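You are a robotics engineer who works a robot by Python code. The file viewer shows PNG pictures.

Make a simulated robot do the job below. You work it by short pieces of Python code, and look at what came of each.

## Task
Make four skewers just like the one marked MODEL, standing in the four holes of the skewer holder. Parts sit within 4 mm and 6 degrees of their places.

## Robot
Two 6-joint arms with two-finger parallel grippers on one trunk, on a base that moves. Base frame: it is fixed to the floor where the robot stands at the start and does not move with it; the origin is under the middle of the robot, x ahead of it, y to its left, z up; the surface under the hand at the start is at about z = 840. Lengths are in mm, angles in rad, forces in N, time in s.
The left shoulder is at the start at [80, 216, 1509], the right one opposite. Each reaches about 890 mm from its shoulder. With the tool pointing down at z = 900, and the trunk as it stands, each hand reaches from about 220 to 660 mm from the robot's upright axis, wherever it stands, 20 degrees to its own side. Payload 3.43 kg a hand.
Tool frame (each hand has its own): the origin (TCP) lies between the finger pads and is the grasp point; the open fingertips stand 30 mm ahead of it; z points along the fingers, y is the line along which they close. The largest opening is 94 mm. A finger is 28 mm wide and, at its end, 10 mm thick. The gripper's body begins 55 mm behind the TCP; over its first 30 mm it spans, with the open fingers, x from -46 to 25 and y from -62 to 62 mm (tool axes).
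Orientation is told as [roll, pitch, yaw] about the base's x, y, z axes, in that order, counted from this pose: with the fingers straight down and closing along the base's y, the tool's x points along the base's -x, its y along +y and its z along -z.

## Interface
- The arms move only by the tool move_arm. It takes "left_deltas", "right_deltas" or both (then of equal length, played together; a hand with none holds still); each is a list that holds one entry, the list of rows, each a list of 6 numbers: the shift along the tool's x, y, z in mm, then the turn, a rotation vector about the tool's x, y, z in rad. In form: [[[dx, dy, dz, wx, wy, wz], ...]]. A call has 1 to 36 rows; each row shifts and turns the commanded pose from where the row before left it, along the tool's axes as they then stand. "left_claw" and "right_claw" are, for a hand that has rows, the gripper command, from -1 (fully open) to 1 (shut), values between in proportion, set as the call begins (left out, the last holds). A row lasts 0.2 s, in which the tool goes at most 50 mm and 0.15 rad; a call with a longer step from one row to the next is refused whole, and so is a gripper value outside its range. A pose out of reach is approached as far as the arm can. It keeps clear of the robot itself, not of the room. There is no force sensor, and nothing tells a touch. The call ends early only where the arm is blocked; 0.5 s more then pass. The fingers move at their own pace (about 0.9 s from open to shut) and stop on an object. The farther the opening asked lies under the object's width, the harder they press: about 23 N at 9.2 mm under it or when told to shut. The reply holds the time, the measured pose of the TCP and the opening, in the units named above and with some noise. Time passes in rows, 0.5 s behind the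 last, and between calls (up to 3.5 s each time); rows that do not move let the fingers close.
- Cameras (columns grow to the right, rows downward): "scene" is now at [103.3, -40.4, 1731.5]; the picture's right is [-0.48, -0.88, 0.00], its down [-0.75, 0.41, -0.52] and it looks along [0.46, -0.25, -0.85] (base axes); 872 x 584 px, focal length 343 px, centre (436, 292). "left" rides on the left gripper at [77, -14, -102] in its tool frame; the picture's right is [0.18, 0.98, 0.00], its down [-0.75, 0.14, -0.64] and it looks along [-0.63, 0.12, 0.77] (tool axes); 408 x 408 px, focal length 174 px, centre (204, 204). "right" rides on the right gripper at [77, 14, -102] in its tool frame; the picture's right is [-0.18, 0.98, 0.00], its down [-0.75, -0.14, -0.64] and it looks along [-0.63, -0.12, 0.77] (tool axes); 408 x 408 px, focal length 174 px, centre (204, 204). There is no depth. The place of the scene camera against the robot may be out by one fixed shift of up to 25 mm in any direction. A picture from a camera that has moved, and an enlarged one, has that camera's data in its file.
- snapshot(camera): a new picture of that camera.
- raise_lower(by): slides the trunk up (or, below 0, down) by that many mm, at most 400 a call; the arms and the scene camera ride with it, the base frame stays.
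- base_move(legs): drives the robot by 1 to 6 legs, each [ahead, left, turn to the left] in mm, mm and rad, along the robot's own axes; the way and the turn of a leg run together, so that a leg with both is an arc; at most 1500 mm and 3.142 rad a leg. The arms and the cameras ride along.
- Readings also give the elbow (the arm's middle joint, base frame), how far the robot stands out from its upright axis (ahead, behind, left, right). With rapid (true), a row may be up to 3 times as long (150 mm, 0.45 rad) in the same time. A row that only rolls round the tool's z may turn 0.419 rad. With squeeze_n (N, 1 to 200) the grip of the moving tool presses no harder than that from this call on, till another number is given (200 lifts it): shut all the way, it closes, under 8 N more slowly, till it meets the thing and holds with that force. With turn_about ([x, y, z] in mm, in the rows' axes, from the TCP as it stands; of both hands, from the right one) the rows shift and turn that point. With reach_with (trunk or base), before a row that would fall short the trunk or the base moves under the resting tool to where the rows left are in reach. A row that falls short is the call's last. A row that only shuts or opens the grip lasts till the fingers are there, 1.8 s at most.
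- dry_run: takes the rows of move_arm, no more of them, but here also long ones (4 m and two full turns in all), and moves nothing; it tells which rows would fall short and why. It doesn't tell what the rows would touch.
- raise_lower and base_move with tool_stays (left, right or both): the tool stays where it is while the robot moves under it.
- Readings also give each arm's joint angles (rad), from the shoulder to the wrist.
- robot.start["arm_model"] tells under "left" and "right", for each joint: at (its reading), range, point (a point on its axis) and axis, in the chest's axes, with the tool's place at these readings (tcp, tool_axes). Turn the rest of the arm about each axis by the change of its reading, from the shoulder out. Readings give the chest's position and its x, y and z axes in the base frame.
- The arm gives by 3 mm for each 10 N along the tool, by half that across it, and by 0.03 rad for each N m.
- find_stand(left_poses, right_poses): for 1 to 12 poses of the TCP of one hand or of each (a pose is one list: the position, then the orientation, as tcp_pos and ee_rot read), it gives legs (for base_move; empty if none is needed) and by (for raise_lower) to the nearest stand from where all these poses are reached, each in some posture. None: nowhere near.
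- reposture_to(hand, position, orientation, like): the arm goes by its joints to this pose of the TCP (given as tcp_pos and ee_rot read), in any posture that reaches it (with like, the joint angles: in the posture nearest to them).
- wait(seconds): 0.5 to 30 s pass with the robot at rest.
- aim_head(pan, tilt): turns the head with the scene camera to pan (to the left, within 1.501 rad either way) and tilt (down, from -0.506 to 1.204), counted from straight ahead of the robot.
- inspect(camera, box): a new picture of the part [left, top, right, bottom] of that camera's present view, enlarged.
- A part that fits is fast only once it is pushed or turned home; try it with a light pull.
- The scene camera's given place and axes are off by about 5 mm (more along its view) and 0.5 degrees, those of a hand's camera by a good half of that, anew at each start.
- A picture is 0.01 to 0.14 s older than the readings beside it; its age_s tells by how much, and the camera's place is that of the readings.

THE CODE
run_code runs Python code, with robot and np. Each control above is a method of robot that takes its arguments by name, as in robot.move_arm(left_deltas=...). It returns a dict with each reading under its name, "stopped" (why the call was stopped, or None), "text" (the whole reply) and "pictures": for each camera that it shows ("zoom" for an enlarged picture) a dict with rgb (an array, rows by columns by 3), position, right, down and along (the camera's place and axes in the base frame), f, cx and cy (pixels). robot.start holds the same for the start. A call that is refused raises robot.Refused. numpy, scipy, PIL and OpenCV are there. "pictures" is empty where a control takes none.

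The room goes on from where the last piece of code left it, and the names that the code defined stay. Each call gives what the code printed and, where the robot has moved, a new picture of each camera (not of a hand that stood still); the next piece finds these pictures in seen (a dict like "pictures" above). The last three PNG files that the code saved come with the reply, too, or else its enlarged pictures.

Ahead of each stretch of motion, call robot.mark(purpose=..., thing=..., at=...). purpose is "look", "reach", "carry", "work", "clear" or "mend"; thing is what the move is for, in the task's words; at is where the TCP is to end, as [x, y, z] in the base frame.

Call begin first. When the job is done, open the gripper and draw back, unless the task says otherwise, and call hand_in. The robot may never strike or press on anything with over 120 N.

Request:
begin()

```text
The code runs in /workdir/runs/start0.
t: 0.0
left_tcp_pos: [533.2, 32.1, 1068.1]
left_ee_rot: [0.0, 0.002, -0.001]
left_opening: 94.0
left_joint angles: [-0.386, 0.414, 0.0, 1.531, 0.0, -1.946, 0.386]
left_elbow: [246.0, 148.9, 1191.2]
right_tcp_pos: [489.7, -419.0, 1067.8]
right_ee_rot: [0.0, 0.0, 0.0]
right_opening: 94.0
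right_joint angles: [0.461, 0.328, 0.0, 1.663, 0.0, -1.991, -0.461]
right_elbow: [216.3, -278.4, 1179.7]
trunk travel left (down, up): [-840.0, 0.0]
robot x, y, heading: [-1.6, 1.4, -0.003]
stands out: [583.0, 332.0, 307.0, 481.0]
chest position: [0.7, -0.3, 1508.7]
chest axes: [[1.0, 0.0, -0.0002], [0.0, 1.0, 0.0001], [0.0002, -0.0001, 1.0]]
head pan, tilt: [-0.504, 1.021]
at 0 s; pictures: scene, right, left
```

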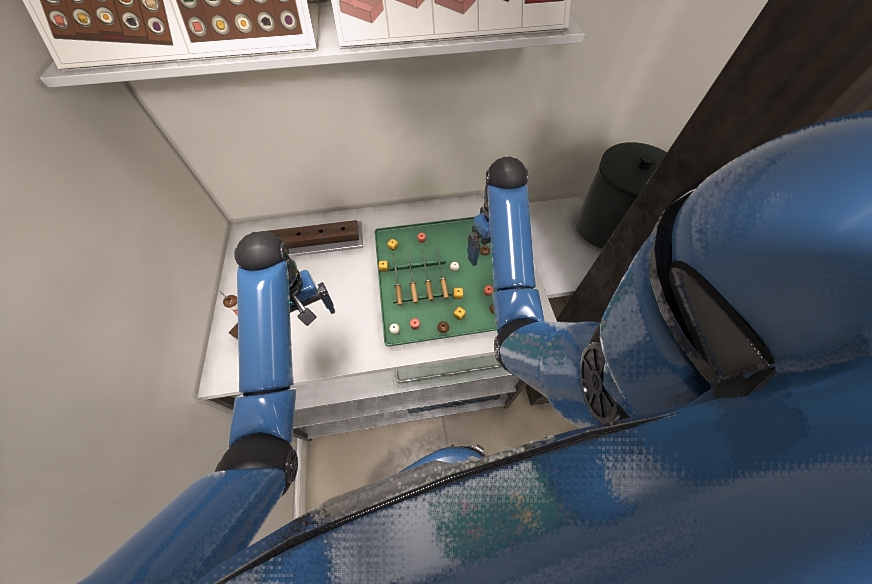

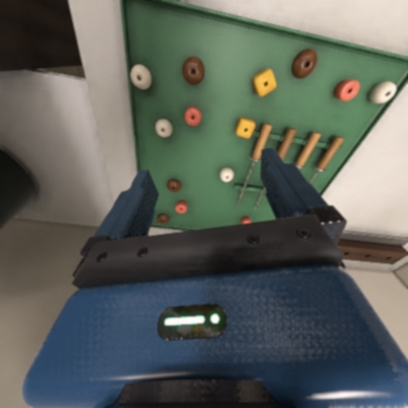

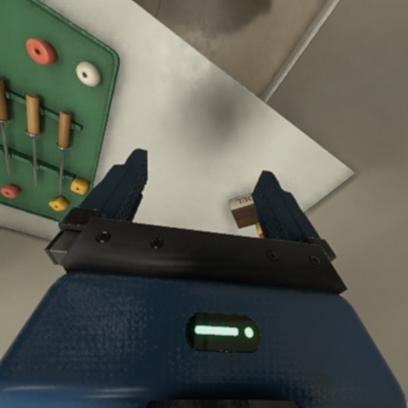

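```python
import pprint
s=robot.start
for k,v in s.items():
    if k!='pictures': print(k, v)
for c,p in s['pictures'].items():
    print(c,{k:v for k,v in p.items() if k!='rgb'})
r=robot.inspect(camera='scene',box=[360,200,520,360])
r=robot.inspect(camera='scene',box=[190,200,380,380])
r=robot.inspect(camera='scene',box=[20,0,620,110])
```

```text
stopped None
text t: 0.0
left_tcp_pos: [533.2, 32.1, 1068.1]
left_ee_rot: [0.0, 0.002, -0.001]
left_opening: 94.0
left_joint angles: [-0.386, 0.414, 0.0, 1.531, 0.0, -1.946, 0.386]
left_elbow: [246.0, 148.9, 1191.2]
right_tcp_pos: [489.7, -419.0, 1067.8]
right_ee_rot: [0.0, 0.0, 0.0]
right_opening: 94.0
right_joint angles: [0.461, 0.328, 0.0, 1.663, 0.0, -1.991, -0.461]
right_elbow: [216.3, -278.4, 1179.7]
trunk travel left (down, up): [-840.0, 0.0]
robot x, y, heading: [-1.6, 1.4, -0.003]
stands out: [583.0, 332.0, 307.0, 481.0]
chest position: [0.7, -0.3, 1508.7]
chest axes: [[1.0, 0.0, -0.0002], [0.0, 1.0, 0.0001], [0.0002, -0.0001, 1.0]]
head pan, tilt: [-0.504, 1.021]
t 0.0
left_tcp_pos [533.2, 32.1, 1068.1]
left_ee_rot [0.0, 0.002, -0.001]
left_opening 94.0
left_joint angles [-0.386, 0.414, 0.0, 1.531, 0.0, -1.946, 0.386]
left_elbow [246.0, 148.9, 1191.2]
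right_tcp_pos [489.7, -419.0, 1067.8]
right_ee_rot [0.0, 0.0, 0.0]
right_opening 94.0
right_joint angles [0.461, 0.328, 0.0, 1.663, 0.0, -1.991, -0.461]
right_elbow [216.3, -278.4, 1179.7]
trunk travel left (down, up) [-840.0, 0.0]
robot x, y, heading [-1.6, 1.4, -0.003]
stands out [583.0, 332.0, 307.0, 481.0]
chest position [0.7, -0.3, 1508.7]
chest axes [[1.0, 0.0, -0.0002], [0.0, 1.0, 0.0001], [0.0002, -0.0001, 1.0]]
head pan, tilt [-0.504, 1.021]
arm_model {'left': {'at': [-0.38502, 0.41452, 0.0, 1.531, 0.0, -1.94552, 0.38502], 'range': [[-1.8675, 1.8675], [-1.15192, 2.16421], [0.0, 0.0], [0.03491, 2.56563], [-2.86234, 2.86234], [-2.00713, 2.00713], [-3.00197, 3.00197]], 'point': [[79.6, 215.8, 102.1], [79.6, 215.8, 0.2], [120.2, 199.3, -99.3], [246.4, 148.2, -316.6], [346.6, 107.6, -313.8], [532.8, 32.1, -234.7], [532.8, 32.1, -304.7]], 'axis': [[-0.0002, 0.0001, 1.0], [-0.3756, -0.9268, 0.0], [0.0, 0.0, 0.0], [-0.3756, -0.9268, 0.0], [-0.8624, 0.3495, -0.3663], [-0.3755, -0.9268, -0.0001], [-0.0003, 0.0, 1.0]], 'slides': [False, False, False, False, False, False, False], 'tcp': [532.9, 32.1, -439.7], 'tool_axes': [[-1.0, -0.0001, -0.0003], [-0.0001, 1.0, 0.0], [0.0003, 0.0, -1.0]]}, 'right': {'at': [0.46094, 0.32882, 0.0, 1.66295, 0.0, -1.99177, -0.46094], 'range': [[-1.8675, 1.8675], [-1.15192, 2.16421], [0.0, 0.0], [0.03491, 2.56563], [-2.86234, 2.86234], [-2.00713, 2.00713], [-3.00197, 3.00197]], 'point': [[79.6, -215.5, 102.1], [79.6, -215.5, 0.2], [111.1, -231.1, -102.6], [215.9, -283.2, -330.8], [312.5, -331.2, -323.0], [489.0, -418.8, -234.7], [489.0, -418.8, -304.7]], 'axis': [[0.0002, -0.0001, -1.0], [-0.4448, -0.8956, 0.0], [0.0, 0.0, 0.0], [-0.4448, -0.8956, 0.0], [0.8173, -0.406, 0.4089], [-0.4449, -0.8956, 0.0], [0.0002, -0.0002, -1.0]], 'slides': [False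, False, False, False, False, False, False], 'tcp': [489.0, -418.9, -439.7], 'tool_axes': [[-1.0, 0.0, -0.0002], [0.0, 1.0, -0.0002], [0.0002, -0.0002, -1.0]]}}
scene {'position': array([ 103.3,  -40.4, 1731.5]), 'right': array([-0.4839, -0.8751,  0.    ]), 'down': array([-0.7465,  0.4128, -0.5218]), 'along': array([ 0.4566, -0.2525, -0.8531]), 'f': 342.7, 'cx': 436.0, 'cy': 292.0, 'age_s': 0.023}
right {'position': array([ 411.9, -404.5, 1169.9]), 'right': array([1.846e-01, 9.828e-01, 9.000e-04]), 'down': array([ 0.7537, -0.1422,  0.6417]), 'along': array([ 0.6308, -0.1178, -0.767 ]), 'f': 173.9, 'cx': 204.0, 'cy': 204.0, 'age_s': 0.032}
left {'position': array([ 455.8,   16.9, 1170.8]), 'right': array([-0.1857,  0.9826, -0.    ]), 'down': array([0.7541, 0.1425, 0.6411]), 'along': array([ 0.6299,  0.1189, -0.7675]), 'f': 173.9, 'cx': 204.0, 'cy': 204.0, 'age_s': 0.033}
at 0 s; pictures: 002_zoom.png, 003_zoom.png, 004_zoom.png
```

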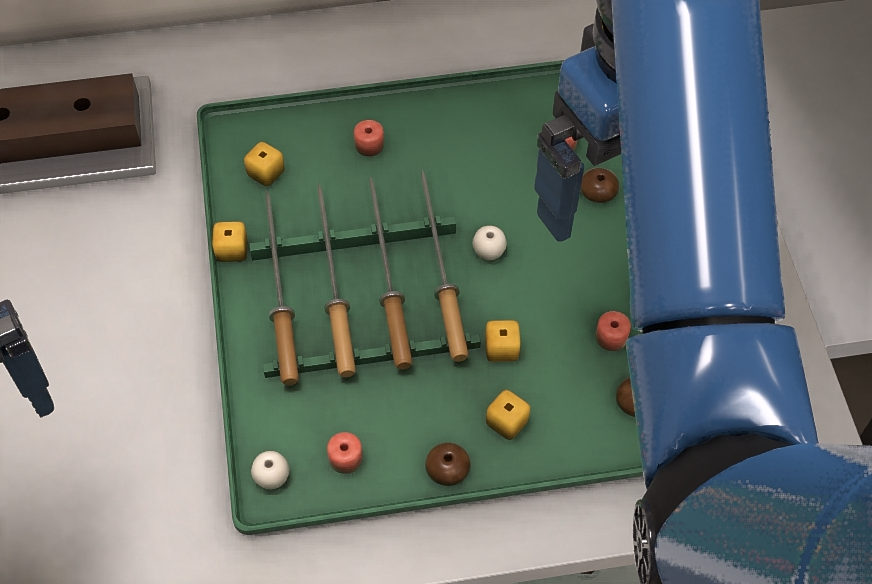

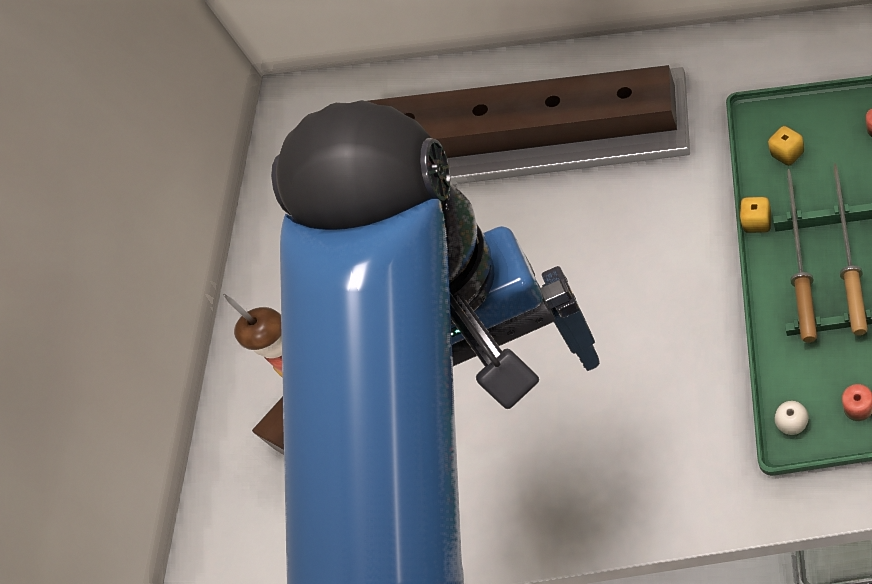

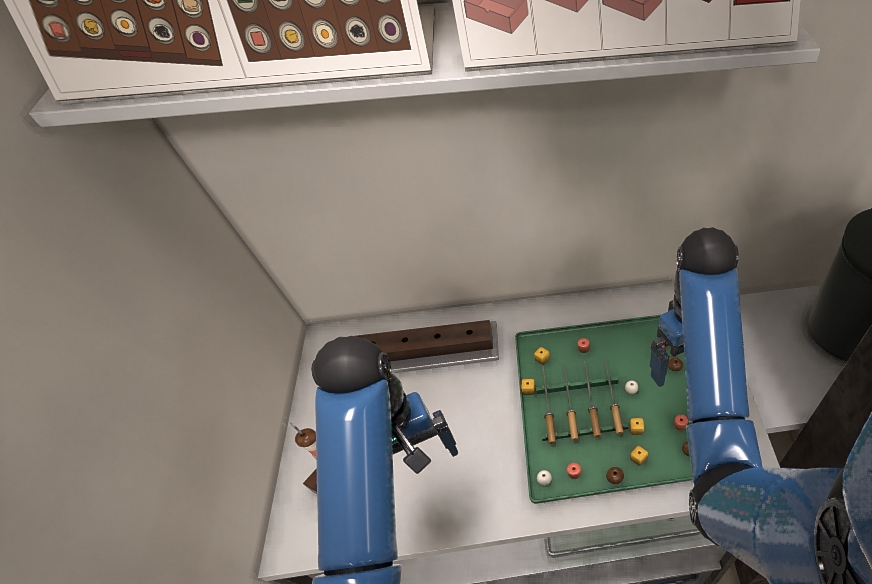

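```python
from scipy.spatial.transform import Rotation as Rot
from PIL import Image
import cv2
def ray(p,u,v):
    d=np.array(p['along'])+np.array(p['right'])*(u-p['cx'])/p['f']+np.array(p['down'])*(v-p['cy'])/p['f']
    return np.array(p['position'],float),d/np.linalg.norm(d)
def onz(p,u,v,z):
    o,d=ray(p,u,v); return o+d*(z-o[2])/d[2]
def proj(p,X):
    q=np.array(X,float)-np.array(p['position']); z=q@np.array(p['along'])
    return np.array([p['cx']+p['f']*(q@np.array(p['right']))/z,p['cy']+p['f']*(q@np.array(p['down']))/z])
np.set_printoptions(precision=1,suppress=True,linewidth=150)
S=s['pictures']['scene']
for n,(u,v) in dict(tl=(231,222),bl=(197,398),br=(555,348),tr=(530,190),trayTL=(375,229),trayBL=(385,347),tray_b=(500,332)).items():
    print(n,onz(S,u,v,840))
r=robot.inspect(camera='left',box=[200,160,300,260]);print({k:v for k,v in r['pictures']['zoom'].items() if k!='rgb'})
r=robot.inspect(camera='right',box=[110,0,408,260])
r=robot.inspect(camera='scene',box=[200,270,280,350])
```

```text
tl [1176.4  182.5  840. ]
bl [598.2 386.2 840. ]
br [ 261.6 -504.9  840. ]
tr [ 800.9 -826.6  840. ]
trayTL [ 903.9 -243.6  840. ]
trayBL [492.3 -93.7 840. ]
tray_b [ 375.5 -399.1  840. ]
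{'position': array([ 455.8,   16.9, 1170.8]), 'right': array([-0.2,  1. , -0. ]), 'down': array([0.8, 0.1, 0.6]), 'along': array([ 0.6,  0.1, -0.8]), 'f': 709.6, 'cx': 16.3, 'cy': 179.5, 'age_s': 0.033}
at 0 s; pictures: 005_zoom.png, 006_zoom.png, 007_zoom.png
```

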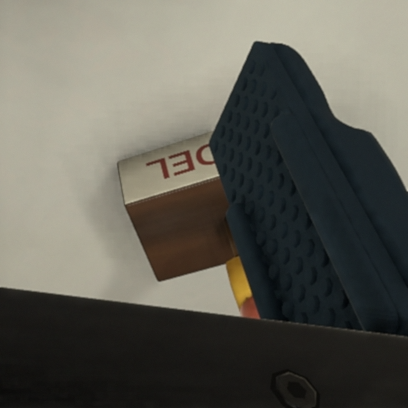

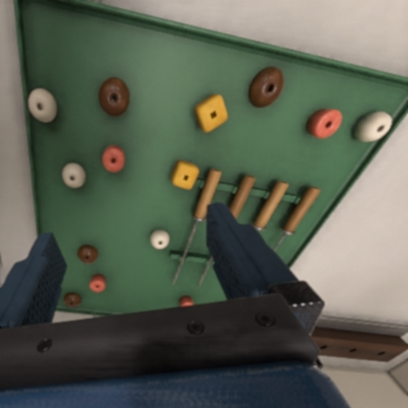

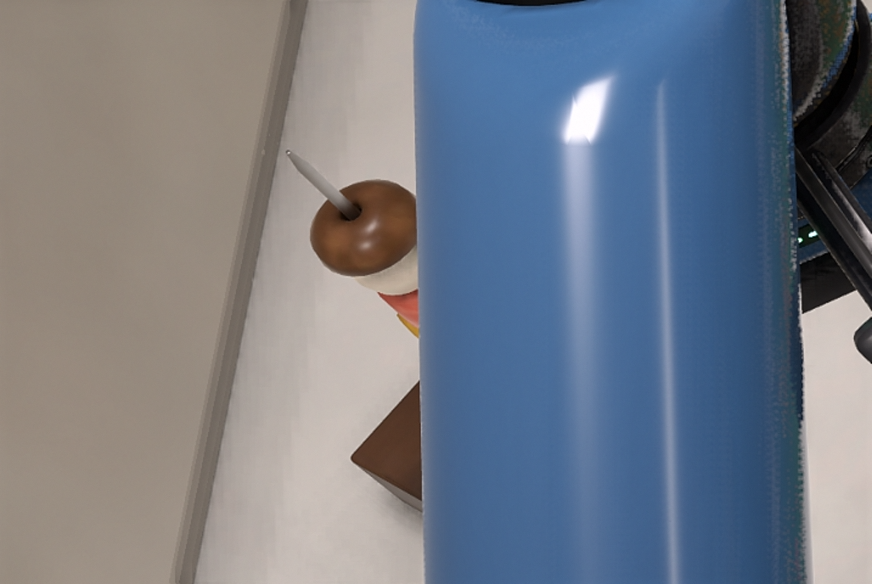

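```python
np.set_printoptions(precision=2,suppress=True,linewidth=150)
Z={}
def zoom(name,cam,box):
    r=robot.inspect(camera=cam,box=[int(b) for b in box]); Z[name]=r['pictures']['zoom']; p=Z[name]
    print(name,p['rgb'].shape,p['f'],p['cx'],p['cy']); return p
zoom('h0','scene',[250,195,380,282])
zoom('t0','scene',[365,222,495,309])
zoom('t1','scene',[375,268,505,355])
```

```text
h0 (584, 872, 3) 2299.0 1247.6 650.9
t0 (584, 872, 3) 2299.0 476.2 469.8
t1 (584, 872, 3) 2299.0 409.2 161.2
at 0 s; pictures: 008_zoom.png, 009_zoom.png, 010_zoom.png
```

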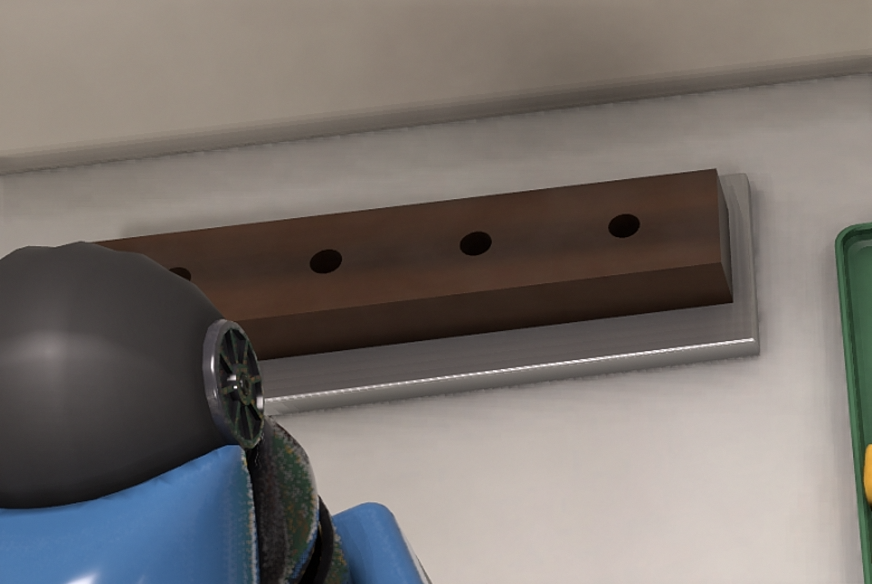

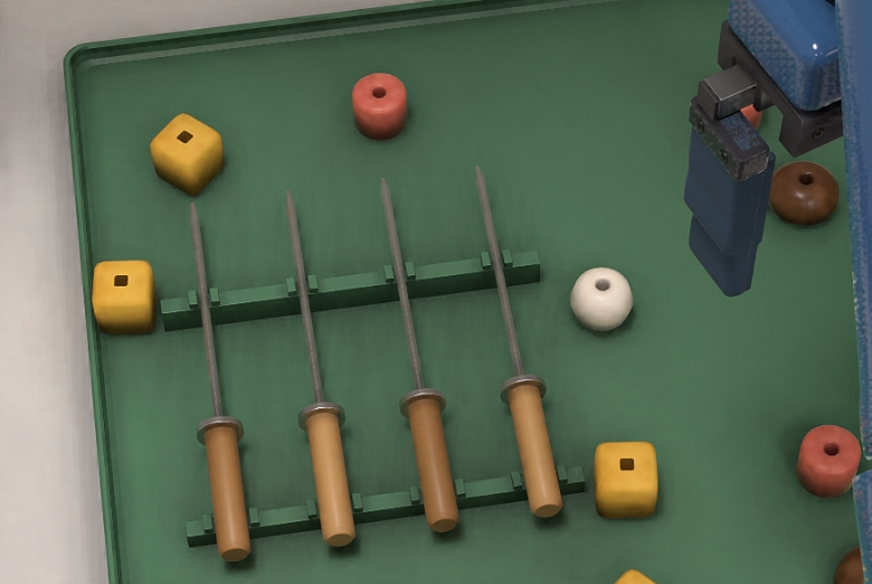

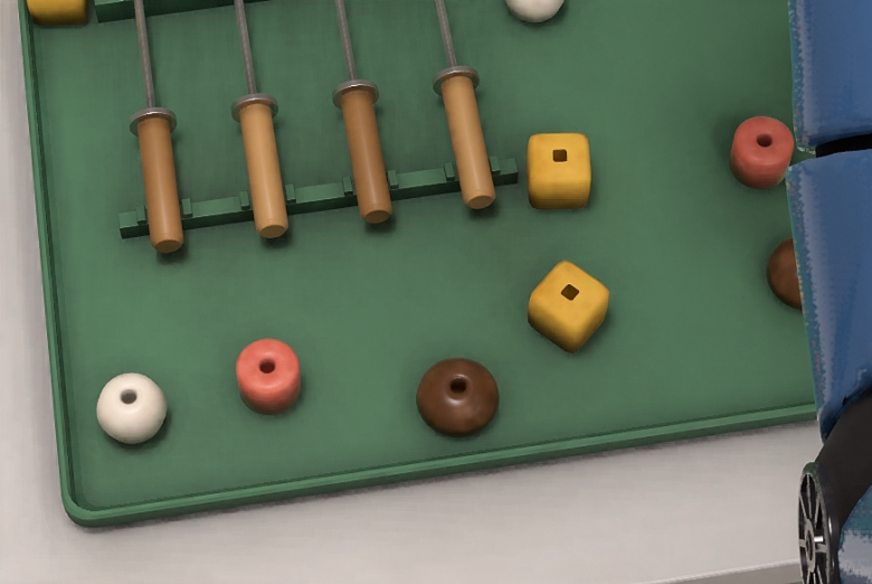

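```python
zoom('r0','right',[120,40,230,150])
zoom('r1','right',[130,140,240,250])
zoom('r2','right',[230,40,360,170])
```

```text
r0 (408, 408, 3) 645.1 311.6 608.3
r1 (408, 408, 3) 645.1 274.5 237.4
r2 (408, 408, 3) 545.9 -81.6 514.7
at 0 s; pictures: 011_zoom.png, 012_zoom.png, 013_zoom.png
```

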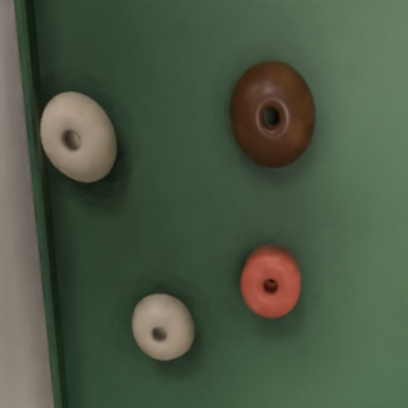

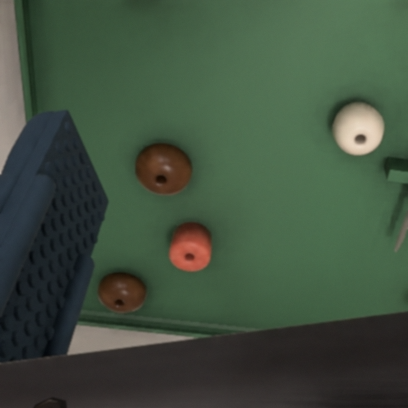

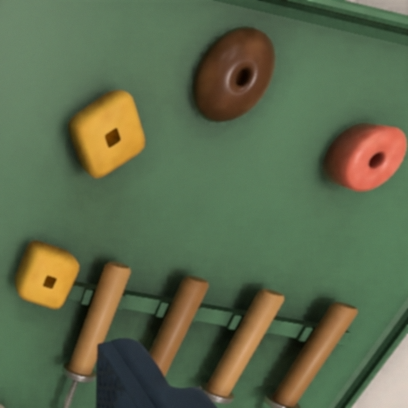

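```python
def tri(obs):
    A=np.zeros((3,3));b=np.zeros(3);rs=[]
    for p,u,v in obs:
        o,d=ray(p,u,v);M=np.eye(3)-np.outer(d,d);A+=M;b+=M@o;rs.append((o,M))
    X=np.linalg.solve(A,b)
    return X,[float(np.linalg.norm(M@(X-o))) for o,M in rs]
pairs={'Ya':[('t1',570,292),('r2',113,137)],'Yb':[('t1',560,155),('r2',49.5,282)],'Ba':[('t1',458,385),('r2',243,77)],
'Ra':[('t1',267,366),('r2',377,160)],'Rb':[('t1',764,140),('r0',270.5,286)],'Wa':[('t0',602,285),('r1',360.5,138.5)],'Bc':[('t0',806,179),('r1',160.5,180)]}
for n,l in pairs.items():
    X,e=tri([(Z[a],u,v) for a,u,v in l]);print(n,X,e, 'own z=870:',[onz(Z[a],u,v,870)[:2] for a,u,v in l])
# holder
for u,v in [(176,277),(326,261),(476,243),(624,226)]: print('hole',onz(Z['h0'],u,v,890))
for u,v in [(716,169),(720,262),(260,318)]: print('top',onz(Z['h0'],u,v,890))
for u,v in [(733,302),(262,359),(748,174),(758,340)]: print('plate',onz(Z['h0'],u,v,850))
for u,v in [(759,354),(265,414)]: print('platebot',onz(Z['h0'],u,v,840))
print('tips');
for u,v in [(193,203),(288,191),(383,179),(477,167),(220,428),(321,413),(422,401),(523,386),(235,553),(341,539),(444,524),(547,510)]: print(onz(Z['t0'],u,v,865))
print('base',onz(S,455,446,250),onz(S,455,446,400),onz(S,420,462,250),onz(S,485,452,250))
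zoom('b0','scene',[280,350,560,520])
```

```text
Ya [ 460.85 -322.12  882.93] [8.156046923742688, 8.156046923742679] own z=870: [array([ 474.41, -323.62]), array([ 455.28, -322.52])]
Yb [ 519.24 -351.95  881.89] [9.221506185544, 9.2215061855441] own z=870: [array([ 535.09, -355.  ]), array([ 513.91, -352.95])]
Ba [ 451.7  -263.55  868.34] [8.464188743739344, 8.464188743739353] own z=870: [array([ 459.43, -260.46]), array([ 443.8 , -268.57])]
Ra [ 496.17 -196.75  869.2 ] [9.07735470627374, 9.077354706273596] own z=870: [array([ 505.55, -195.16]), array([ 486.97, -201.67])]
Rb [ 478.47 -427.94  898.99] [7.188311494820011, 7.188311494819867] own z=870: [array([ 498.16, -437.85]), array([ 478.76, -434.66])]
Wa [ 612.23 -392.48  868.79] [10.576782677081878, 10.57678267708202] own z=870: [array([ 623.85, -394.67]), array([ 599.02, -392.36])]
Bc [ 625.9  -513.65  857.24] [10.630381808825614, 10.630381808825673] own z=870: [array([ 630.43, -511.32]), array([ 605.14, -505.95])]
hole [983.49  56.28 890.  ]
hole [958.64  -9.26 890.  ]
hole [934.77 -75.85 890.  ]
hole [ 910.51 -142.07  890.  ]
top [ 923.58 -195.05  890.  ]
top [ 866.79 -174.08  890.  ]
top [939.42  28.49 890.  ]
plate [ 875.79 -176.25  850.  ]
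plate [953.42  38.3  850.  ]
plate [ 951.37 -215.5   850.  ]
plate [ 847.45 -177.78  850.  ]
platebot [ 847.45 -176.36  840.  ]
platebot [929.01  47.69 840.  ]
tips
[ 762.39 -250.98  865.  ]
[ 747.   -293.74  865.  ]
[ 731.51 -336.8   865.  ]
[ 716.14 -379.74  865.  ]
[ 641.62 -207.29  865.  ]
[ 626.9  -250.39  865.  ]
[ 610.64 -293.08  865.  ]
[ 595.68 -336.85  865.  ]
[ 580.63 -185.23  865.  ]
[ 564.66 -228.51  865.  ]
[ 549.64 -271.2   865.  ]
[ 534.07 -313.98  865.  ]
base [ 231.78 -197.76  250.  ] [ 218.77 -181.82  400.  ] [248.37 -49.55 250.  ] [ 155.83 -290.17  250.  ]
b0 (584, 872, 3) 1067.4 485.8 -153.3
at 0 s; pictures: 014_zoom.png
```

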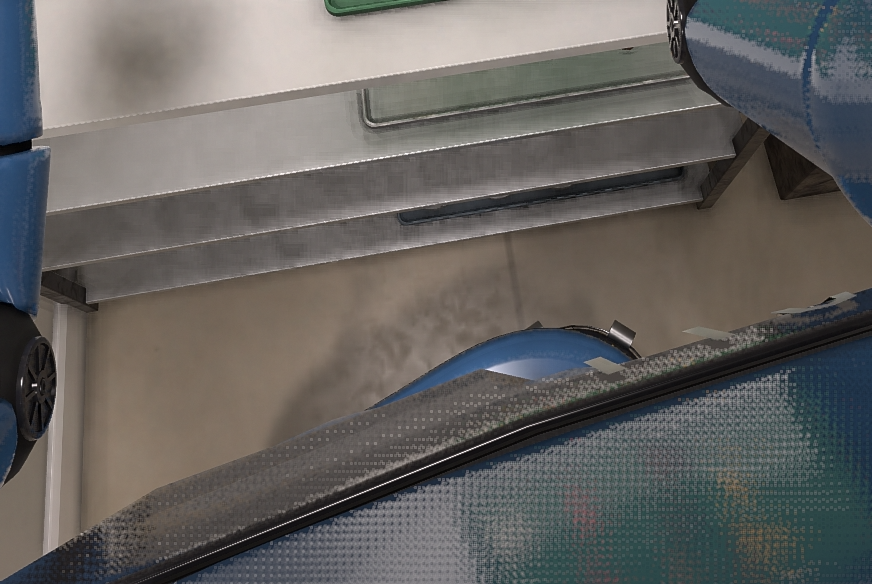

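```python
R0=np.array([[-1,0,0],[0,1,0],[0,0,-1]],float)
def Rof(rpy): return Rot.from_euler('xyz',rpy).as_matrix()@R0
def rpyof(R): return Rot.from_matrix(R@R0.T).as_euler('xyz')
def draw(p,pts,name,col=(255,0,0),r=3):
    im=np.ascontiguousarray(p['rgb']).copy()
    for X in pts:
        u,v=proj(p,X); cv2.circle(im,(int(round(u*16)),int(round(v*16))),r*16,col,1,cv2.LINE_AA,4)
    Image.fromarray(im).save(name)
zl=zoom('fl','scene',[285,265,365,325]); zr=zoom('fr','scene',[435,215,515,275])
for h,zz,sg in (('left',zl,-1),('right',zr,1)):
    P=np.array(s[h+'_tcp_pos']);R=Rof(s[h+'_ee_rot'])
    pts=[P+R@np.array([x,sg*y,30]) for x in(-14,14) for y in (47,57)]
    print(h,[proj(zz,X) for X in pts]); draw(zz,pts,f'f_{h}.png')
```

```text
fl (584, 872, 3) 3336.0 1516.4 262.8
fr (584, 872, 3) 3336.0 56.4 749.5
left [array([512.53, 436.68]), array([552.69, 418.73]), array([554.12, 529.47]), array([594.81, 510.92])]
right [array([431.18, 462.63]), array([398.17, 477.88]), array([490.3 , 540.76]), array([456.97, 556.47])]
at 0 s; pictures: f_left.png, f_right.png
```

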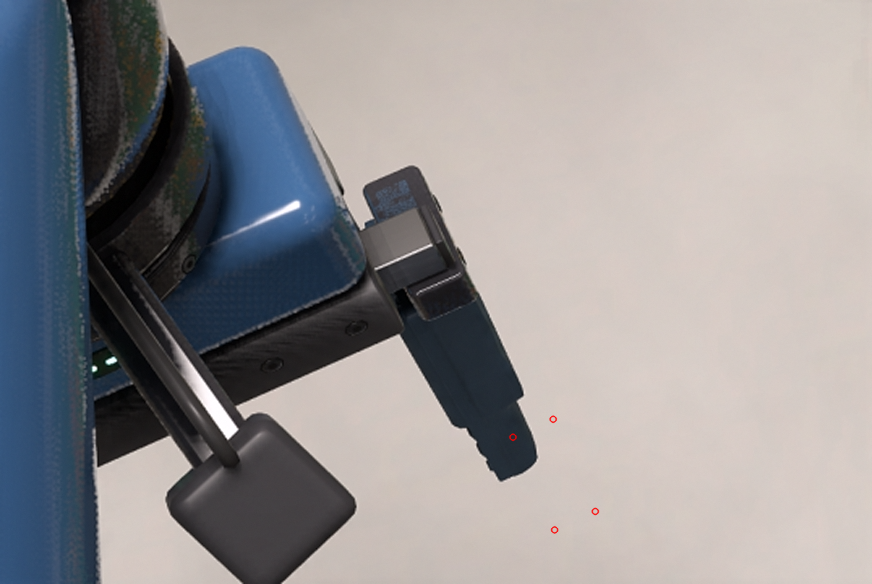

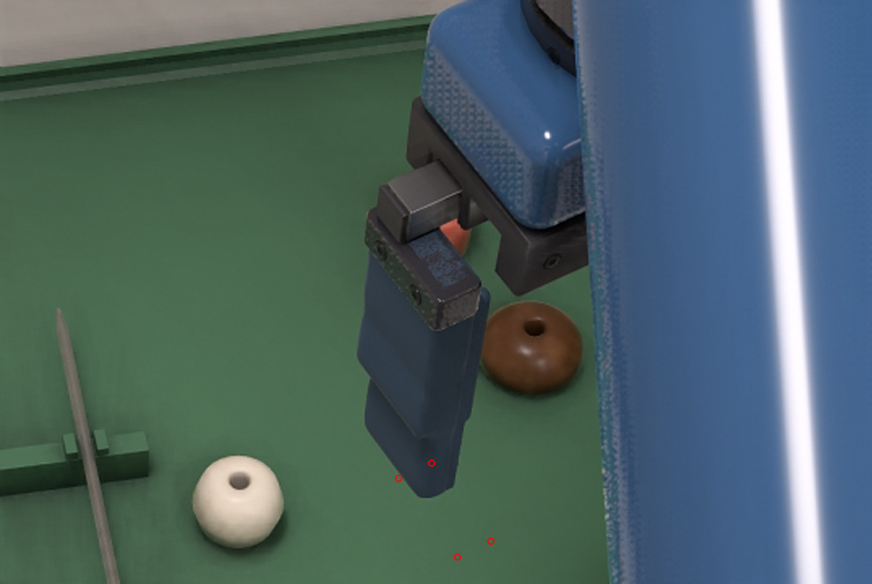

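```python
from scipy.optimize import least_squares
def corr(p,dp,dr):
    # dp: shift in base frame, dr: rotation vector in camera frame
    C=np.array([p['right'],p['down'],p['along']],float).T
    U,_,Vt=np.linalg.svd(C);C=U@Vt
    C=C@Rot.from_rotvec(dr).as_matrix()
    q=dict(p);q['position']=np.array(p['position'],float)+dp;q['right'],q['down'],q['along']=C.T;return q
def tp(h,v,rd=s): return np.array(rd[h+'_tcp_pos'])+Rof(rd[h+'_ee_rot'])@np.array(v,float)
fing=[('fl',tp('left',[14,-47,30]),500,481),('fl',tp('left',[14,-57,30]),539,464),('fr',tp('right',[14,57,30]),424,499),('fr',tp('right',[-14,57,30]),364,421),('fr',tp('right',[14,47,30]),456,486)]
names=list(pairs)
def res(x):
    out=[]
    for z,X,u,v in fing: out+=list((proj(corr(Z[z],x[:3],x[3:6]),X)-[u,v])/4)
    for i,n in enumerate(names):
        X=x[12+3*i:15+3*i]
        for z,u,v in pairs[n]:
            p=corr(Z[z],x[:3],x[3:6]) if z[0]=='t' else corr(Z[z],x[6:9],x[9:12])
            out+=list((proj(p,X)-[u,v])/1.0)
    out+=list(x[:3]/15)+list(x[3:6]/0.006)+list(x[6:9]/2)+list(x[9:12]/0.004)
    XX=x[12:].reshape(-1,3)
    out+=[(XX[0,2]-XX[1,2])/.3,(XX[2,2]-XX[6,2])/.3,(XX[3,2]-XX[4,2])/.3]
    return np.array(out)
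x0=np.r_[np.zeros(12),np.concatenate([tri([(Z[a],u,v) for a,u,v in pairs[n]])[0] for n in names])]
f=least_squares(res,x0,x_scale='jac');print(f.x[:3],f.x[3:6]*1e3,f.x[6:9],f.x[9:12]*1e3,f.cost);print(dict(zip(names,f.x[12:].reshape(-1,3))))
print(res(f.x))
SC=(f.x[:3].copy(),f.x[3:6].copy())
sc=lambda p: corr(p,*SC)
h=[onz(sc(Z['h0']),u,v,890) for u,v in [(716,169),(720,262),(260,318),(100,241)]]
ang=np.arctan2(*(h[2]-h[1])[[0,1]]);print('ang',ang,np.arctan2(*(h[3]-h[0])[[0,1]]))
TH=-ang
A=np.array([np.cos(TH),np.sin(TH),0]);B=np.array([-np.sin(TH),np.cos(TH),0]);UP=np.array([0,0,1.])
T=np.array([A,B,UP])
for n,(u,v,z) in dict(tl=(231,222,840),bl=(197,398,840),br=(555,348,840),tr=(530,190,840),trayTL=(375,229,850),trayBL=(385,347,850),pot=(600,250,840)).items(): print(n,T@onz(sc(S),u,v,z))
for n,(u,v,z) in dict(pillar=(778,198,0),pillar2=(838,190,0),legR=(708,208,0),legL=(97,310,0),wallL=(80,400,0),wallL2=(78,520,0),shelf=(400,262,150),base1=(540,328,250),base2=(620,330,200),base3=(400,392,250)).items(): print(n,T@onz(sc(Z['b0']),u,v,z),onz(sc(Z['b0']),u,v,z))
for u,v in [(176,277),(326,261),(476,243),(624,226)]: print('hole',T@onz(sc(Z['h0']),u,v,890))
```

```text
[ -5.47  -8.95 -13.95] [-6.48 -1.08  3.25] [ 1.33 -1.49  1.74] [-2.59 -1.39  0.54] 3.3341786479386815
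{'Ya': array([ 457.87, -323.61,  868.7 ]), 'Yb': array([ 517.13, -354.38,  868.7 ]), 'Ba': array([ 447.58, -264.32,  858.29]), 'Ra': array([ 491.15, -198.49,  864.09]), 'Rb': array([ 482.58, -437.47,  864.11]), 'Wa': array([ 605.07, -394.22,  866.25]), 'Bc': array([ 615.98, -512.9 ,  858.29])}
[-0.34  0.11  0.26 -0.36 -0.12  0.23  0.06 -0.04  0.36 -0.51 -0.05 -0.05 -0.03 -0.06 -0.02 -0.   -0.02 -0.01  0.2   0.12  0.17  0.19 -0.04 -0.2
  0.03 -0.16 -0.11  0.23 -0.16  0.14  0.12  0.31  0.04  0.4  -0.2  -0.12 -0.19 -0.22 -0.36 -0.6  -0.93 -1.08 -0.18  0.54  0.67 -0.74  0.87 -0.65
 -0.35  0.14 -0.01 -0.02 -0.06]
ang 0.349716999498883 0.3519755216485018
tl [1018.43  554.13  840.  ]
bl [418.64 551.17 840.  ]
br [ 404.69 -385.21  840.  ]
tr [1005.47 -499.5   840.  ]
trayTL [899.43  69.22 850.  ]
trayBL [476.42  70.24 850.  ]
pot [ 703.89 -640.39  840.  ]
pillar [ 424.74 -522.07    0.  ] [ 220.15 -636.      0.  ]
pillar2 [ 421.72 -618.81    0.  ] [ 184.17 -725.84    0.  ]
legR [ 427.26 -409.83    0.  ] [ 260.98 -531.42    0.  ]
legL [427.54 527.81   0.  ] [582.51 349.37   0.  ]
wallL [309.98 548.43   0.  ] [479.13 409.03   0.  ]
wallL2 [162.28 545.74   0.  ] [339.44 457.11   0.  ]
shelf [396.2  66.3 150. ] [394.94 -73.46 150.  ]
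base1 [ 271.73 -104.14  250.  ] [ 219.6  -190.94  250.  ]
base2 [ 258.52 -209.8   200.  ] [ 170.99 -285.68  200.  ]
base3 [227.81  78.76 250.  ] [241.01  -4.06 250.  ]
hole [882.31 372.8  890.  ]
hole [881.06 304.05 890.  ]
hole [881.05 234.71 890.  ]
hole [880.57 165.61 890.  ]
at 0 s; pictures: none, as the robot has not moved
```

```python
TH=-0.351
A=np.array([np.cos(TH),np.sin(TH),0]);B=np.array([-np.sin(TH),np.cos(TH),0]);T=np.array([A,B,UP])
RC=(f.x[6:9].copy(),f.x[9:12].copy())
ztop=dict(Y=868.7,R=864.1,W=866.2,B=858.3)
pl={'Ya':('t1',570,292),'Yb':('t1',560,155),'Yc':('t0',121,281),'Yd':('t0',185,137),
'Ra':('t1',267,366),'Rb':('t1',764,140),'Rc':('t0',379,92),'Rd':('r1',189.5,257),
'Wa':('t0',602,285),'Wb':('t1',128,396),'Wc':('r0',71,140),'Wd':('r0',159,334),
'Ba':('t1',458,385),'Bb':('r0',271,116),'Bc':('t0',806,179),'Bd':('r1',119,303)}
PT={}
for n,(z,u,v) in pl.items():
    p=sc(Z[z]) if z[0]=='t' else corr(Z[z],*RC)
    PT[n]=T@onz(p,u,v,ztop[n[0]]);print(n,PT[n])
for u,v in [(193,203),(288,191),(383,179),(477,167),(220,428),(321,413),(422,401),(523,386),(235,553),(341,539),(444,524),(547,510)]: print(T@onz(sc(Z['t0']),u,v,862))
AM=s['arm_model']
def fk(h,q):
    m=AM[h];R=np.eye(3);t=np.zeros(3);pts=[]
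    for i in range(7):
        p=np.array(m['point'][i]);a=np.array(m['axis'][i]);pts.append(R@p+t)
        if np.linalg.norm(a)<.5: continue
        Ri=Rot.from_rotvec(a/np.linalg.norm(a)*(q[i]-m['at'][i])).as_matrix()
        t=t+R@(p-Ri@p);R=R@Ri
    return R@np.array(m['tcp'])+t,R@np.array(m['tool_axes']).T,np.array(pts)
def rotm(a,th):
    a=np.array(a,float);a/=np.linalg.norm(a);K=np.array([[0,-a[2],a[1]],[a[2],0,-a[0]],[-a[1],a[0],0]]);return np.eye(3)+np.sin(th)*K+(1-np.cos(th))*K@K
def ik(h,P,R,flip=False):
    # chest frame, closed form. returns q, elbow, reach margin
    m=AM[h];pt=np.array(m['point']);ax=np.array(m['axis']);at=np.array(m['at'])
    W=P-R[:,2]*205.0;sh=pt[1];d=W-sh
    yaw0=np.arctan2(*(pt[5]-sh)[[1,0]]);yaw=np.arctan2(d[1],d[0])
    e0=pt[3]-sh;f0=pt[5]-pt[3];L1=np.linalg.norm(e0);L2=np.linalg.norm(f0);D=np.linalg.norm(d)
    el=lambda v:np.arctan2(v[2],np.hypot(v[0],v[1]))
    Dm=min(D,L1+L2-1e-3)
    a1=el(d)-np.arccos(np.clip((L1**2+Dm**2-L2**2)/(2*L1*Dm),-1,1));a2=el(d)+np.arccos(np.clip((L2**2+Dm**2-L1**2)/(2*L2*Dm),-1,1))
    q=at.copy();q[0]+=(yaw-yaw0)*np.sign(ax[0][2]);q[1]+=a1-el(e0);q[3]+=(a2-a1)-(el(f0)-el(e0))
    Ra=rotm(ax[0],q[0]-at[0])@rotm(ax[1],q[1]-at[1])@rotm(ax[3],q[3]-at[3])
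    M=Ra.T@R@np.array(m['tool_axes'])   # = R4 R5 R6
    a4=ax[4]/np.linalg.norm(ax[4]);a5=ax[5]/np.linalg.norm(ax[5]);a6=ax[6]/np.linalg.norm(ax[6])
    v=M@a6;q5=-np.arccos(np.clip(v@a4,-1,1))*(-1 if flip else 1)
    w=rotm(a5,q5-at[5])@a6
    wp=w-a4*(w@a4);vp=v-a4*(v@a4);q4=np.arctan2(np.cross(wp,vp)@a4,wp@vp)
    N=(rotm(a4,q4)@rotm(a5,q5-at[5])).T@M;q6=Rot.from_matrix(N).as_rotvec()@a6+at[6]
    q[4]=q4;q[5]=q5;q[6]=(q6+np.pi)%(2*np.pi)-np.pi
    E=sh+L1*np.array([np.cos(a1)*np.cos(yaw),np.cos(a1)*np.sin(yaw),np.sin(a1)])
    return q,E,L1+L2-D
for h in('left','right'):
    qq=np.array([0.2,0.5,0,1.2,0.4,-1.0,0.3]);P,R,_=fk(h,qq);print(ik(h,P,R))
for u,v in [(41,80),(300,60),(583,35)]:
    print([T@onz(sc(S),u,v,z) for z in (1300,1400,1500)])
print([T@onz(sc(S),128,85,z) for z in (1300,1400,1500)])
```

```text
Ya [ 541.19 -146.46  868.7 ]
Yb [ 607.45 -154.98  868.7 ]
Yc [738.77  53.41 868.7 ]
Yd [817.62  17.1  868.7 ]
Ra [529.36 -17.52 864.1 ]
Rb [ 603.69 -244.95  864.1 ]
Rc [834.37 -77.48 864.1 ]
Rd [ 807.83 -247.8   864.1 ]
Wa [ 703.94 -162.13  866.2 ]
Wb [523.77  40.12 866.2 ]
Wc [ 564.25 -326.71  866.2 ]
Wd [ 631.28 -292.43  866.2 ]
Ba [511.24 -94.24 858.3 ]
Bb [ 544.85 -252.15  858.3 ]
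Bc [ 754.68 -269.9   858.3 ]
Bd [ 863.92 -292.82  858.3 ]
[783.23  17.24 862.  ]
[783.26 -27.42 862.  ]
[783.28 -72.38 862.  ]
[ 783.37 -117.16  862.  ]
[657.49  17.05 862.  ]
[658.26 -27.74 862.  ]
[657.48 -72.66 862.  ]
[ 658.26 -118.11  862.  ]
[593.91  16.95 862.  ]
[593.6  -28.44 862.  ]
[593.98 -72.96 862.  ]
[ 593.87 -117.73  862.  ]
(array([ 0.2,  0.5,  0. ,  1.2,  0.4, -1. ,  0.3]), array([ 281.87,  256.78, -300.07]), np.float64(80.47711199970354))
(array([ 0.2,  0.5,  0. ,  1.2,  0.4, -1. ,  0.3]), array([ 281.78, -256.51, -300.08]), np.float64(80.50237894531915))
[array([1057.14,  751.15, 1300.  ]), array([ 830.03,  568.21, 1400.  ]), array([ 602.91,  385.27, 1500.  ])]
[array([1053.54,  171.05, 1300.  ]), array([ 827.29,  127.04, 1400.  ]), array([ 601.04,   83.03, 1500.  ])]
[array([1065.49, -547.85, 1300.  ]), array([ 836.37, -419.69, 1400.  ]), array([ 607.26, -291.52, 1500.  ])]
[array([1002.88,  548.04, 1300.  ]), array([ 788.76,  413.74, 1400.  ]), array([ 574.64,  279.44, 1500.  ])]
at 0 s; pictures: none, as the robot has not moved
```

```python
rad=np.radians;deg=np.degrees
def Rz(t): return rotm([0,0,1],t)
def Ry(t): return rotm([0,1,0],t)
def Rt(yaw,tilt): return Rz(rad(yaw))@Ry(-rad(tilt))@R0   # table frame
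def ikT(h,P,R,stand):
    a,b,hd,zc=stand;Q=Rz(rad(hd));o=np.array([a,b,zc])
    q,E,mg=ik(h,Q.T@(np.array(P,float)-o),Q.T@R);return q,Q@E+o,mg
def report(h,stand,L):
    for n,P,R in L:
        q,E,mg=ikT(h,P,R,stand);rg=np.array(AM[h]['range']);lim=np.minimum(q-rg[:,0],rg[:,1]-q);lim[2]=9
        print(f'{n:8s}',np.round(deg(q[[0,1,3,4,5,6]])),'elb',np.round(E),'reach',round(mg),'lim',round(deg(lim.min())))
holes=[np.array([881,b,890.]) for b in (165.6,234.7,304,373)]
def tasks(h,stand,tl=45):
    a,b,hd,zc=stand;sh=np.array([a,b,0])+Rz(rad(hd))@np.array([80,216 if h=='left' else -216,0])
    L=[]
    for n,P in PT.items():
        y=deg(np.arctan2(P[1]-sh[1],P[0]-sh[0]));L.append((n,[P[0],P[1],875],Rt(y,tl)))
    for i in(0,3):
        L.append((f'h{i}lo',holes[i]+[-8,0,50],Rt(0,tl)));L.append((f'h{i}hi',holes[i]+[-8,0,190],Rt(0,tl)))
    return L
def sk(th):
    L=[(f'sk{i}',[675,17-45*i,880],Rt(0,-th)) for i in(0,3)]
    for i in(0,3):
        L.append((f'h{i}lo',holes[i]+[-10,0,50],Rt(0,90-th)));L.append((f'h{i}hi',holes[i]+[-10,0,110],Rt(0,90-th)))
    return L
for h,st in(('left',(130,-60,-10,1250)),('right',(110,150,15,1230))):
    print(h,st);report(h,st,tasks(h,st));report(h,st,sk(20))
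```

```text
left (130, -60, -10, 1250)
Ya       [-34. -10. 131.   0. -76.  -0.] elb [228. 156. 887.] reach 333 lim 16
Yb       [-29.  -1. 122.   0. -76.  -0.] elb [269. 120. 887.] reach 289 lim 25
Yc       [  0.   4. 116.   0. -75.  -0.] elb [308. 128. 891.] reach 261 lim 31
Yd       [ -2.  16. 100.   0. -71.  -0.] elb [381. 110. 913.] reach 188 lim 44
Ra       [-19. -25. 143.   0. -72.  -0.] elb [141. 197. 906.] reach 393 lim 4
Rb       [-37.   8. 112.   0. -74.  -0.] elb [304.  77. 896.] reach 240 lim 35
Rc       [-10.  23.  90.   0. -68.  -0.] elb [410.  78. 931.] reach 150 lim 47
Rd       [-25.  32.  75.   0. -62.  -0.] elb [429.  13. 962.] reach 100 lim 53
Wa       [-23.  11. 107.   0. -73.  -0.] elb [335.  80. 902.] reach 220 lim 40
Wb       [ -9. -31. 146.   0. -70.  -0.] elb [101. 190. 920.] reach 409 lim 1
Wc       [-46.  13. 104.   0. -72.  -0.] elb [314.  40. 906.] reach 206 lim 43
Wd       [-38.  16. 101.   0. -72.  -0.] elb [334.  40. 911.] reach 193 lim 43
Ba       [-31. -20. 139.   0. -74.  -0.] elb [181. 196. 896.] reach 374 lim 8
Bb       [-43.   3. 118.   0. -76.  -0.] elb [279.  95. 890.] reach 268 lim 29
Bc       [-29.  27.  84.   0. -65.  -0.] elb [400.  15. 944.] reach 127 lim 50
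Bd       [-25.  47.  48.   0. -50.  -0.] elb [ 483.  -27. 1029.] reach 33 lim 46
h0lo     [ 13.  27.  96.   2. -78.  -3.] elb [442. 150. 943.] reach 174 lim 37
h0hi     [ 13.  40. 103.   2. -98.  -2.] elb [506. 153. 995.] reach 200 lim 17
h3lo     [ 36.  35.  82.  19. -76. -24.] elb [459. 242. 973.] reach 123 lim 39
h3hi     [ 36.  46.  89.  18. -93. -18.] elb [ 504.  264. 1025.] reach 147 lim 22
sk0      [  -4.   30.   87.    7. -137.   18.] elb [456.  88. 957.] reach 140 lim -22
sk3      [ -17.   38.   74.   12. -129.   33.] elb [471.  23. 988.] reach 95 lim -14
h0lo     [ 14.  15. 100.   5. -45.  -5.] elb [375. 147. 910.] reach 189 lim 47
h0hi     [ 14.  19. 106.   4. -55.  -4.] elb [397. 148. 919.] reach 215 lim 41
h3lo     [ 38.  24.  86.  36. -49. -36.] elb [405. 225. 934.] reach 137 lim 61
h3hi     [ 38.  27.  93.  32. -57. -30.] elb [420. 233. 944.] reach 160 lim 54
right (110, 150, 15, 1230)
Ya       [ 35. -25. 146.   0. -77.  -0.] elb [133.   3. 885.] reach 412 lim 1
Yb       [ 33. -13. 138.   0. -80.  -0.] elb [201. -24. 868.] reach 366 lim 9
Yc       [  5.   6. 118.   0. -79.  -0.] elb [317. -24. 874.] reach 268 lim 29
Yd       [ 10.  17. 103.   0. -75.  -0.] elb [381. -24. 893.] reach 203 lim 40
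Ra       [ 11. -31. 150.   0. -74.  -0.] elb [ 89. -48. 900.] reach 430 lim -3
Rb       [ 45.  -7. 133.   0. -80.  -0.] elb [235. -33. 866.] reach 341 lim 14
Rc       [ 19.  19. 100.   0. -74.  -0.] elb [394. -48. 899.] reach 189 lim 41
Rd       [ 35.  20.  98.   0. -73.  -0.] elb [393. -94. 903.] reach 180 lim 42
Wa       [ 30.   2. 123.   0. -80.  -0.] elb [292. -51. 869.] reach 290 lim 24
Wb       [ -0. -30. 149.   0. -74.  -0.] elb [ 99. -77. 898.] reach 428 lim -2
Wc       [ 57.  -5. 130.  -0. -80.   0.] elb [248. -42. 866.] reach 328 lim 17
Wd       [ 48.   0. 125.   0. -80.  -0.] elb [275. -59. 868.] reach 301 lim 22
Ba       [ 27. -34. 151.   0. -72.  -0.] elb [ 76.  -2. 908.] reach 437 lim -4
Bb       [ 50. -15. 139.   0. -80.  -0.] elb [196.  -5. 870.] reach 376 lim 8
Bc       [ 39.  14. 107.   0. -76.  -0.] elb [357. -90. 888.] reach 217 lim 39
Bd       [ 37.  31.  81.   0. -66.  -0.] elb [ 444. -120.  938.] reach 117 lim 49
h0lo     [ -8.  34.  87. -16. -79.  20.] elb [460.  53. 952.] reach 138 lim 36
h0hi     [ -8.  47.  92. -16. -96.  15.] elb [ 510.   74. 1010.] reach 158 lim 19
h3lo     [-25.  55.  48. -29. -68.  43.] elb [ 485.  168. 1052.] reach 32 lim 46
h3hi     [-25.  63.  56. -27. -83.  35.] elb [ 503.  183. 1102.] reach 48 lim 32
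sk0      [   9.   31.   91.    3. -142.    9.] elb [457. -14. 937.] reach 155 lim -27
sk3      [  24.   31.   90.   -5. -141.  -12.] elb [458. -72. 939.] reach 151 lim -26
h0lo     [-10.  23.  91. -31. -51.  30.] elb [403.  37. 912.] reach 155 lim 56
h0hi     [-10.  27.  97. -28. -59.  24.] elb [421.  46. 924.] reach 177 lim 50
h3lo     [-28.  44.  55. -55. -52.  60.] elb [446. 154. 996.] reach 46 lim 53
h3hi     [-28.  46.  63. -50. -57.  51.] elb [ 451.  158. 1004.] reach 64 lim 58
at 0 s; pictures: none, as the robot has not moved
```

```python
for zc in (1400,1430):
  st=(110,-100,-10,zc)
  for th in (25,):
    print(st,th);report('left',st,sk(th)+[('sk0hi',[675,17,930],Rt(0,-th+8))])
st=(110,-100,-10,1300);print(st);report('left',st,tasks('left',st,47))
for W in ([410,-380,1330],[430,-385,1300]):
  Rr=Rt(48,76);P=np.array(W)+205*Rr[:,2];print('tcp',P,'cam',P+Rr@[77,14,-102]);report('right',st,[('park',P,Rr)])
  cam=dict(position=P+Rr@[77,14,-102],right=Rr@[-.18,.98,0],down=Rr@[-.75,-.14,-.64],along=Rr@[-.63,-.12,.77],f=174,cx=204,cy=204)
  print([proj(cam,h+[0,0,dz]) for h in(holes[0],holes[3]) for dz in(0,160)])
```

```text
(110, -100, -10, 1400) 25
sk0      [   1.   32.   55.    4. -113.    9.] elb [ 449.   65. 1114.] reach 47 lim 2
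sk3      [ -12.   42.   38.    9. -103.   22.] elb [ 478.   -3. 1157.] reach 16 lim 12
h0lo     [ 18.  18.  71.  18. -26. -19.] elb [ 371.  120. 1067.] reach 88 lim 69
h0hi     [ 18.  18.  83.  13. -36. -14.] elb [ 369.  120. 1066.] reach 124 lim 64
h3lo     [ 41.  33.  47.  58. -33. -68.] elb [ 422.  216. 1116.] reach 32 lim 45
h3hi     [ 41.  30.  63.  45. -41. -51.] elb [ 411.  209. 1107.] reach 64 lim 61
sk0hi    [   1.   27.   75.    3. -119.   10.] elb [ 421.   67. 1094.] reach 100 lim -4
(110, -100, -10, 1430) 25
sk0      [   1.   34.   47.    4. -106.    9.] elb [ 457.   63. 1151.] reach 31 lim 9
sk3      [-12.  49.  18.   9. -91.  20.] elb [ 503.  -13. 1222.] reach 1 lim 16
h0lo     [ 18.  19.  64.  22. -20. -25.] elb [ 377.  121. 1099.] reach 69 lim 62
h0hi     [ 18.  18.  77.  15. -31. -16.] elb [ 369.  120. 1096.] reach 107 lim 70
h3lo     [ 41.  36.  36.  71. -29. -82.] elb [ 436.  224. 1160.] reach 14 lim 34
h3hi     [ 41.  31.  56.  51. -37. -58.] elb [ 415.  211. 1140.] reach 48 lim 54
sk0hi    [   1.   27.   71.    3. -114.   10.] elb [ 419.   68. 1123.] reach 85 lim 1
(110, -100, -10, 1300)
Ya       [-28. -16. 126.   0. -63.  -0.] elb [177. 136. 941.] reach 305 lim 21
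Yb       [-24.  -6. 117.   0. -64.  -0.] elb [225. 100. 936.] reach 264 lim 30
Yc       [  5.   3. 107.   0. -63.  -0.] elb [280.  94. 940.] reach 221 lim 40
Yd       [  2.  15.  91.   0. -59.  -0.] elb [357.  81. 961.] reach 153 lim 56
Ra       [-11. -29. 134.   0. -59.  -0.] elb [ 95. 149. 964.] reach 349 lim 13
Rb       [-32.   2. 108.   0. -63.  -0.] elb [263.  65. 939.] reach 224 lim 39
Rc       [ -6.  21.  82.   0. -57.  -0.] elb [386.  52. 976.] reach 123 lim 58
Rd       [-21.  29.  70.   0. -52.  -0.] elb [ 405.   -8. 1001.] reach 84 lim 63
Wa       [-19.   7. 102.   0. -62.  -0.] elb [298.  59. 945.] reach 197 lim 45
Wb       [ -1. -33. 136.   0. -57.  -0.] elb [ 65. 130. 975.] reach 360 lim 11
Wc       [-41.   7. 102.   0. -62.  -0.] elb [277.  35. 945.] reach 198 lim 45
Wd       [-34.  10.  98.   0. -61.  -0.] elb [298.  29. 950.] reach 182 lim 49
Ba       [-24. -25. 132.   0. -60.  -0.] elb [127. 166. 956.] reach 339 lim 15
Bb       [-38.  -4. 114.   0. -64.  -0.] elb [236.  88. 936.] reach 252 lim 33
Bc       [-25.  23.  79.   0. -56.  -0.] elb [371.  -2. 982.] reach 113 lim 59
Bd       [-22.  45.  41.   0. -39.  -0.] elb [ 468.  -50. 1072.] reach 21 lim 39
h0lo     [ 18.  26.  86.   6. -66.  -8.] elb [418. 125. 992.] reach 136 lim 49
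h0hi     [ 18.  36.  97.   6. -86.  -6.] elb [ 468.  131. 1030.] reach 176 lim 29
h3lo     [ 39.  38.  67.  23. -63. -32.] elb [ 446.  220. 1036.] reach 75 lim 52
h3hi     [ 39.  45.  79.  21. -82. -24.] elb [ 475.  236. 1072.] reach 111 lim 33
tcp [ 543.1  -232.18 1280.41] cam [ 454.   -310.21 1230.37]
park     [   2.   32.  147.   60. -104.   -1.] elb [ 370. -372. 1013.] reach 418 lim 0
[array([191.64, -31.16]), array([203.08,  50.24]), array([239.33,  -6.68]), array([243.3 ,  56.02])]
tcp [ 563.1  -237.18 1250.41] cam [ 474.   -315.21 1200.37]
park     [  2.  27. 144.  58. -99.  -8.] elb [ 343. -367.  993.] reach 399 lim 3
[array([200.82, -18.8 ]), array([210.97,  60.62]), array([246.33,   2.87]), array([249.52,  64.35])]
at 0 s; pictures: none, as the robot has not moved
```

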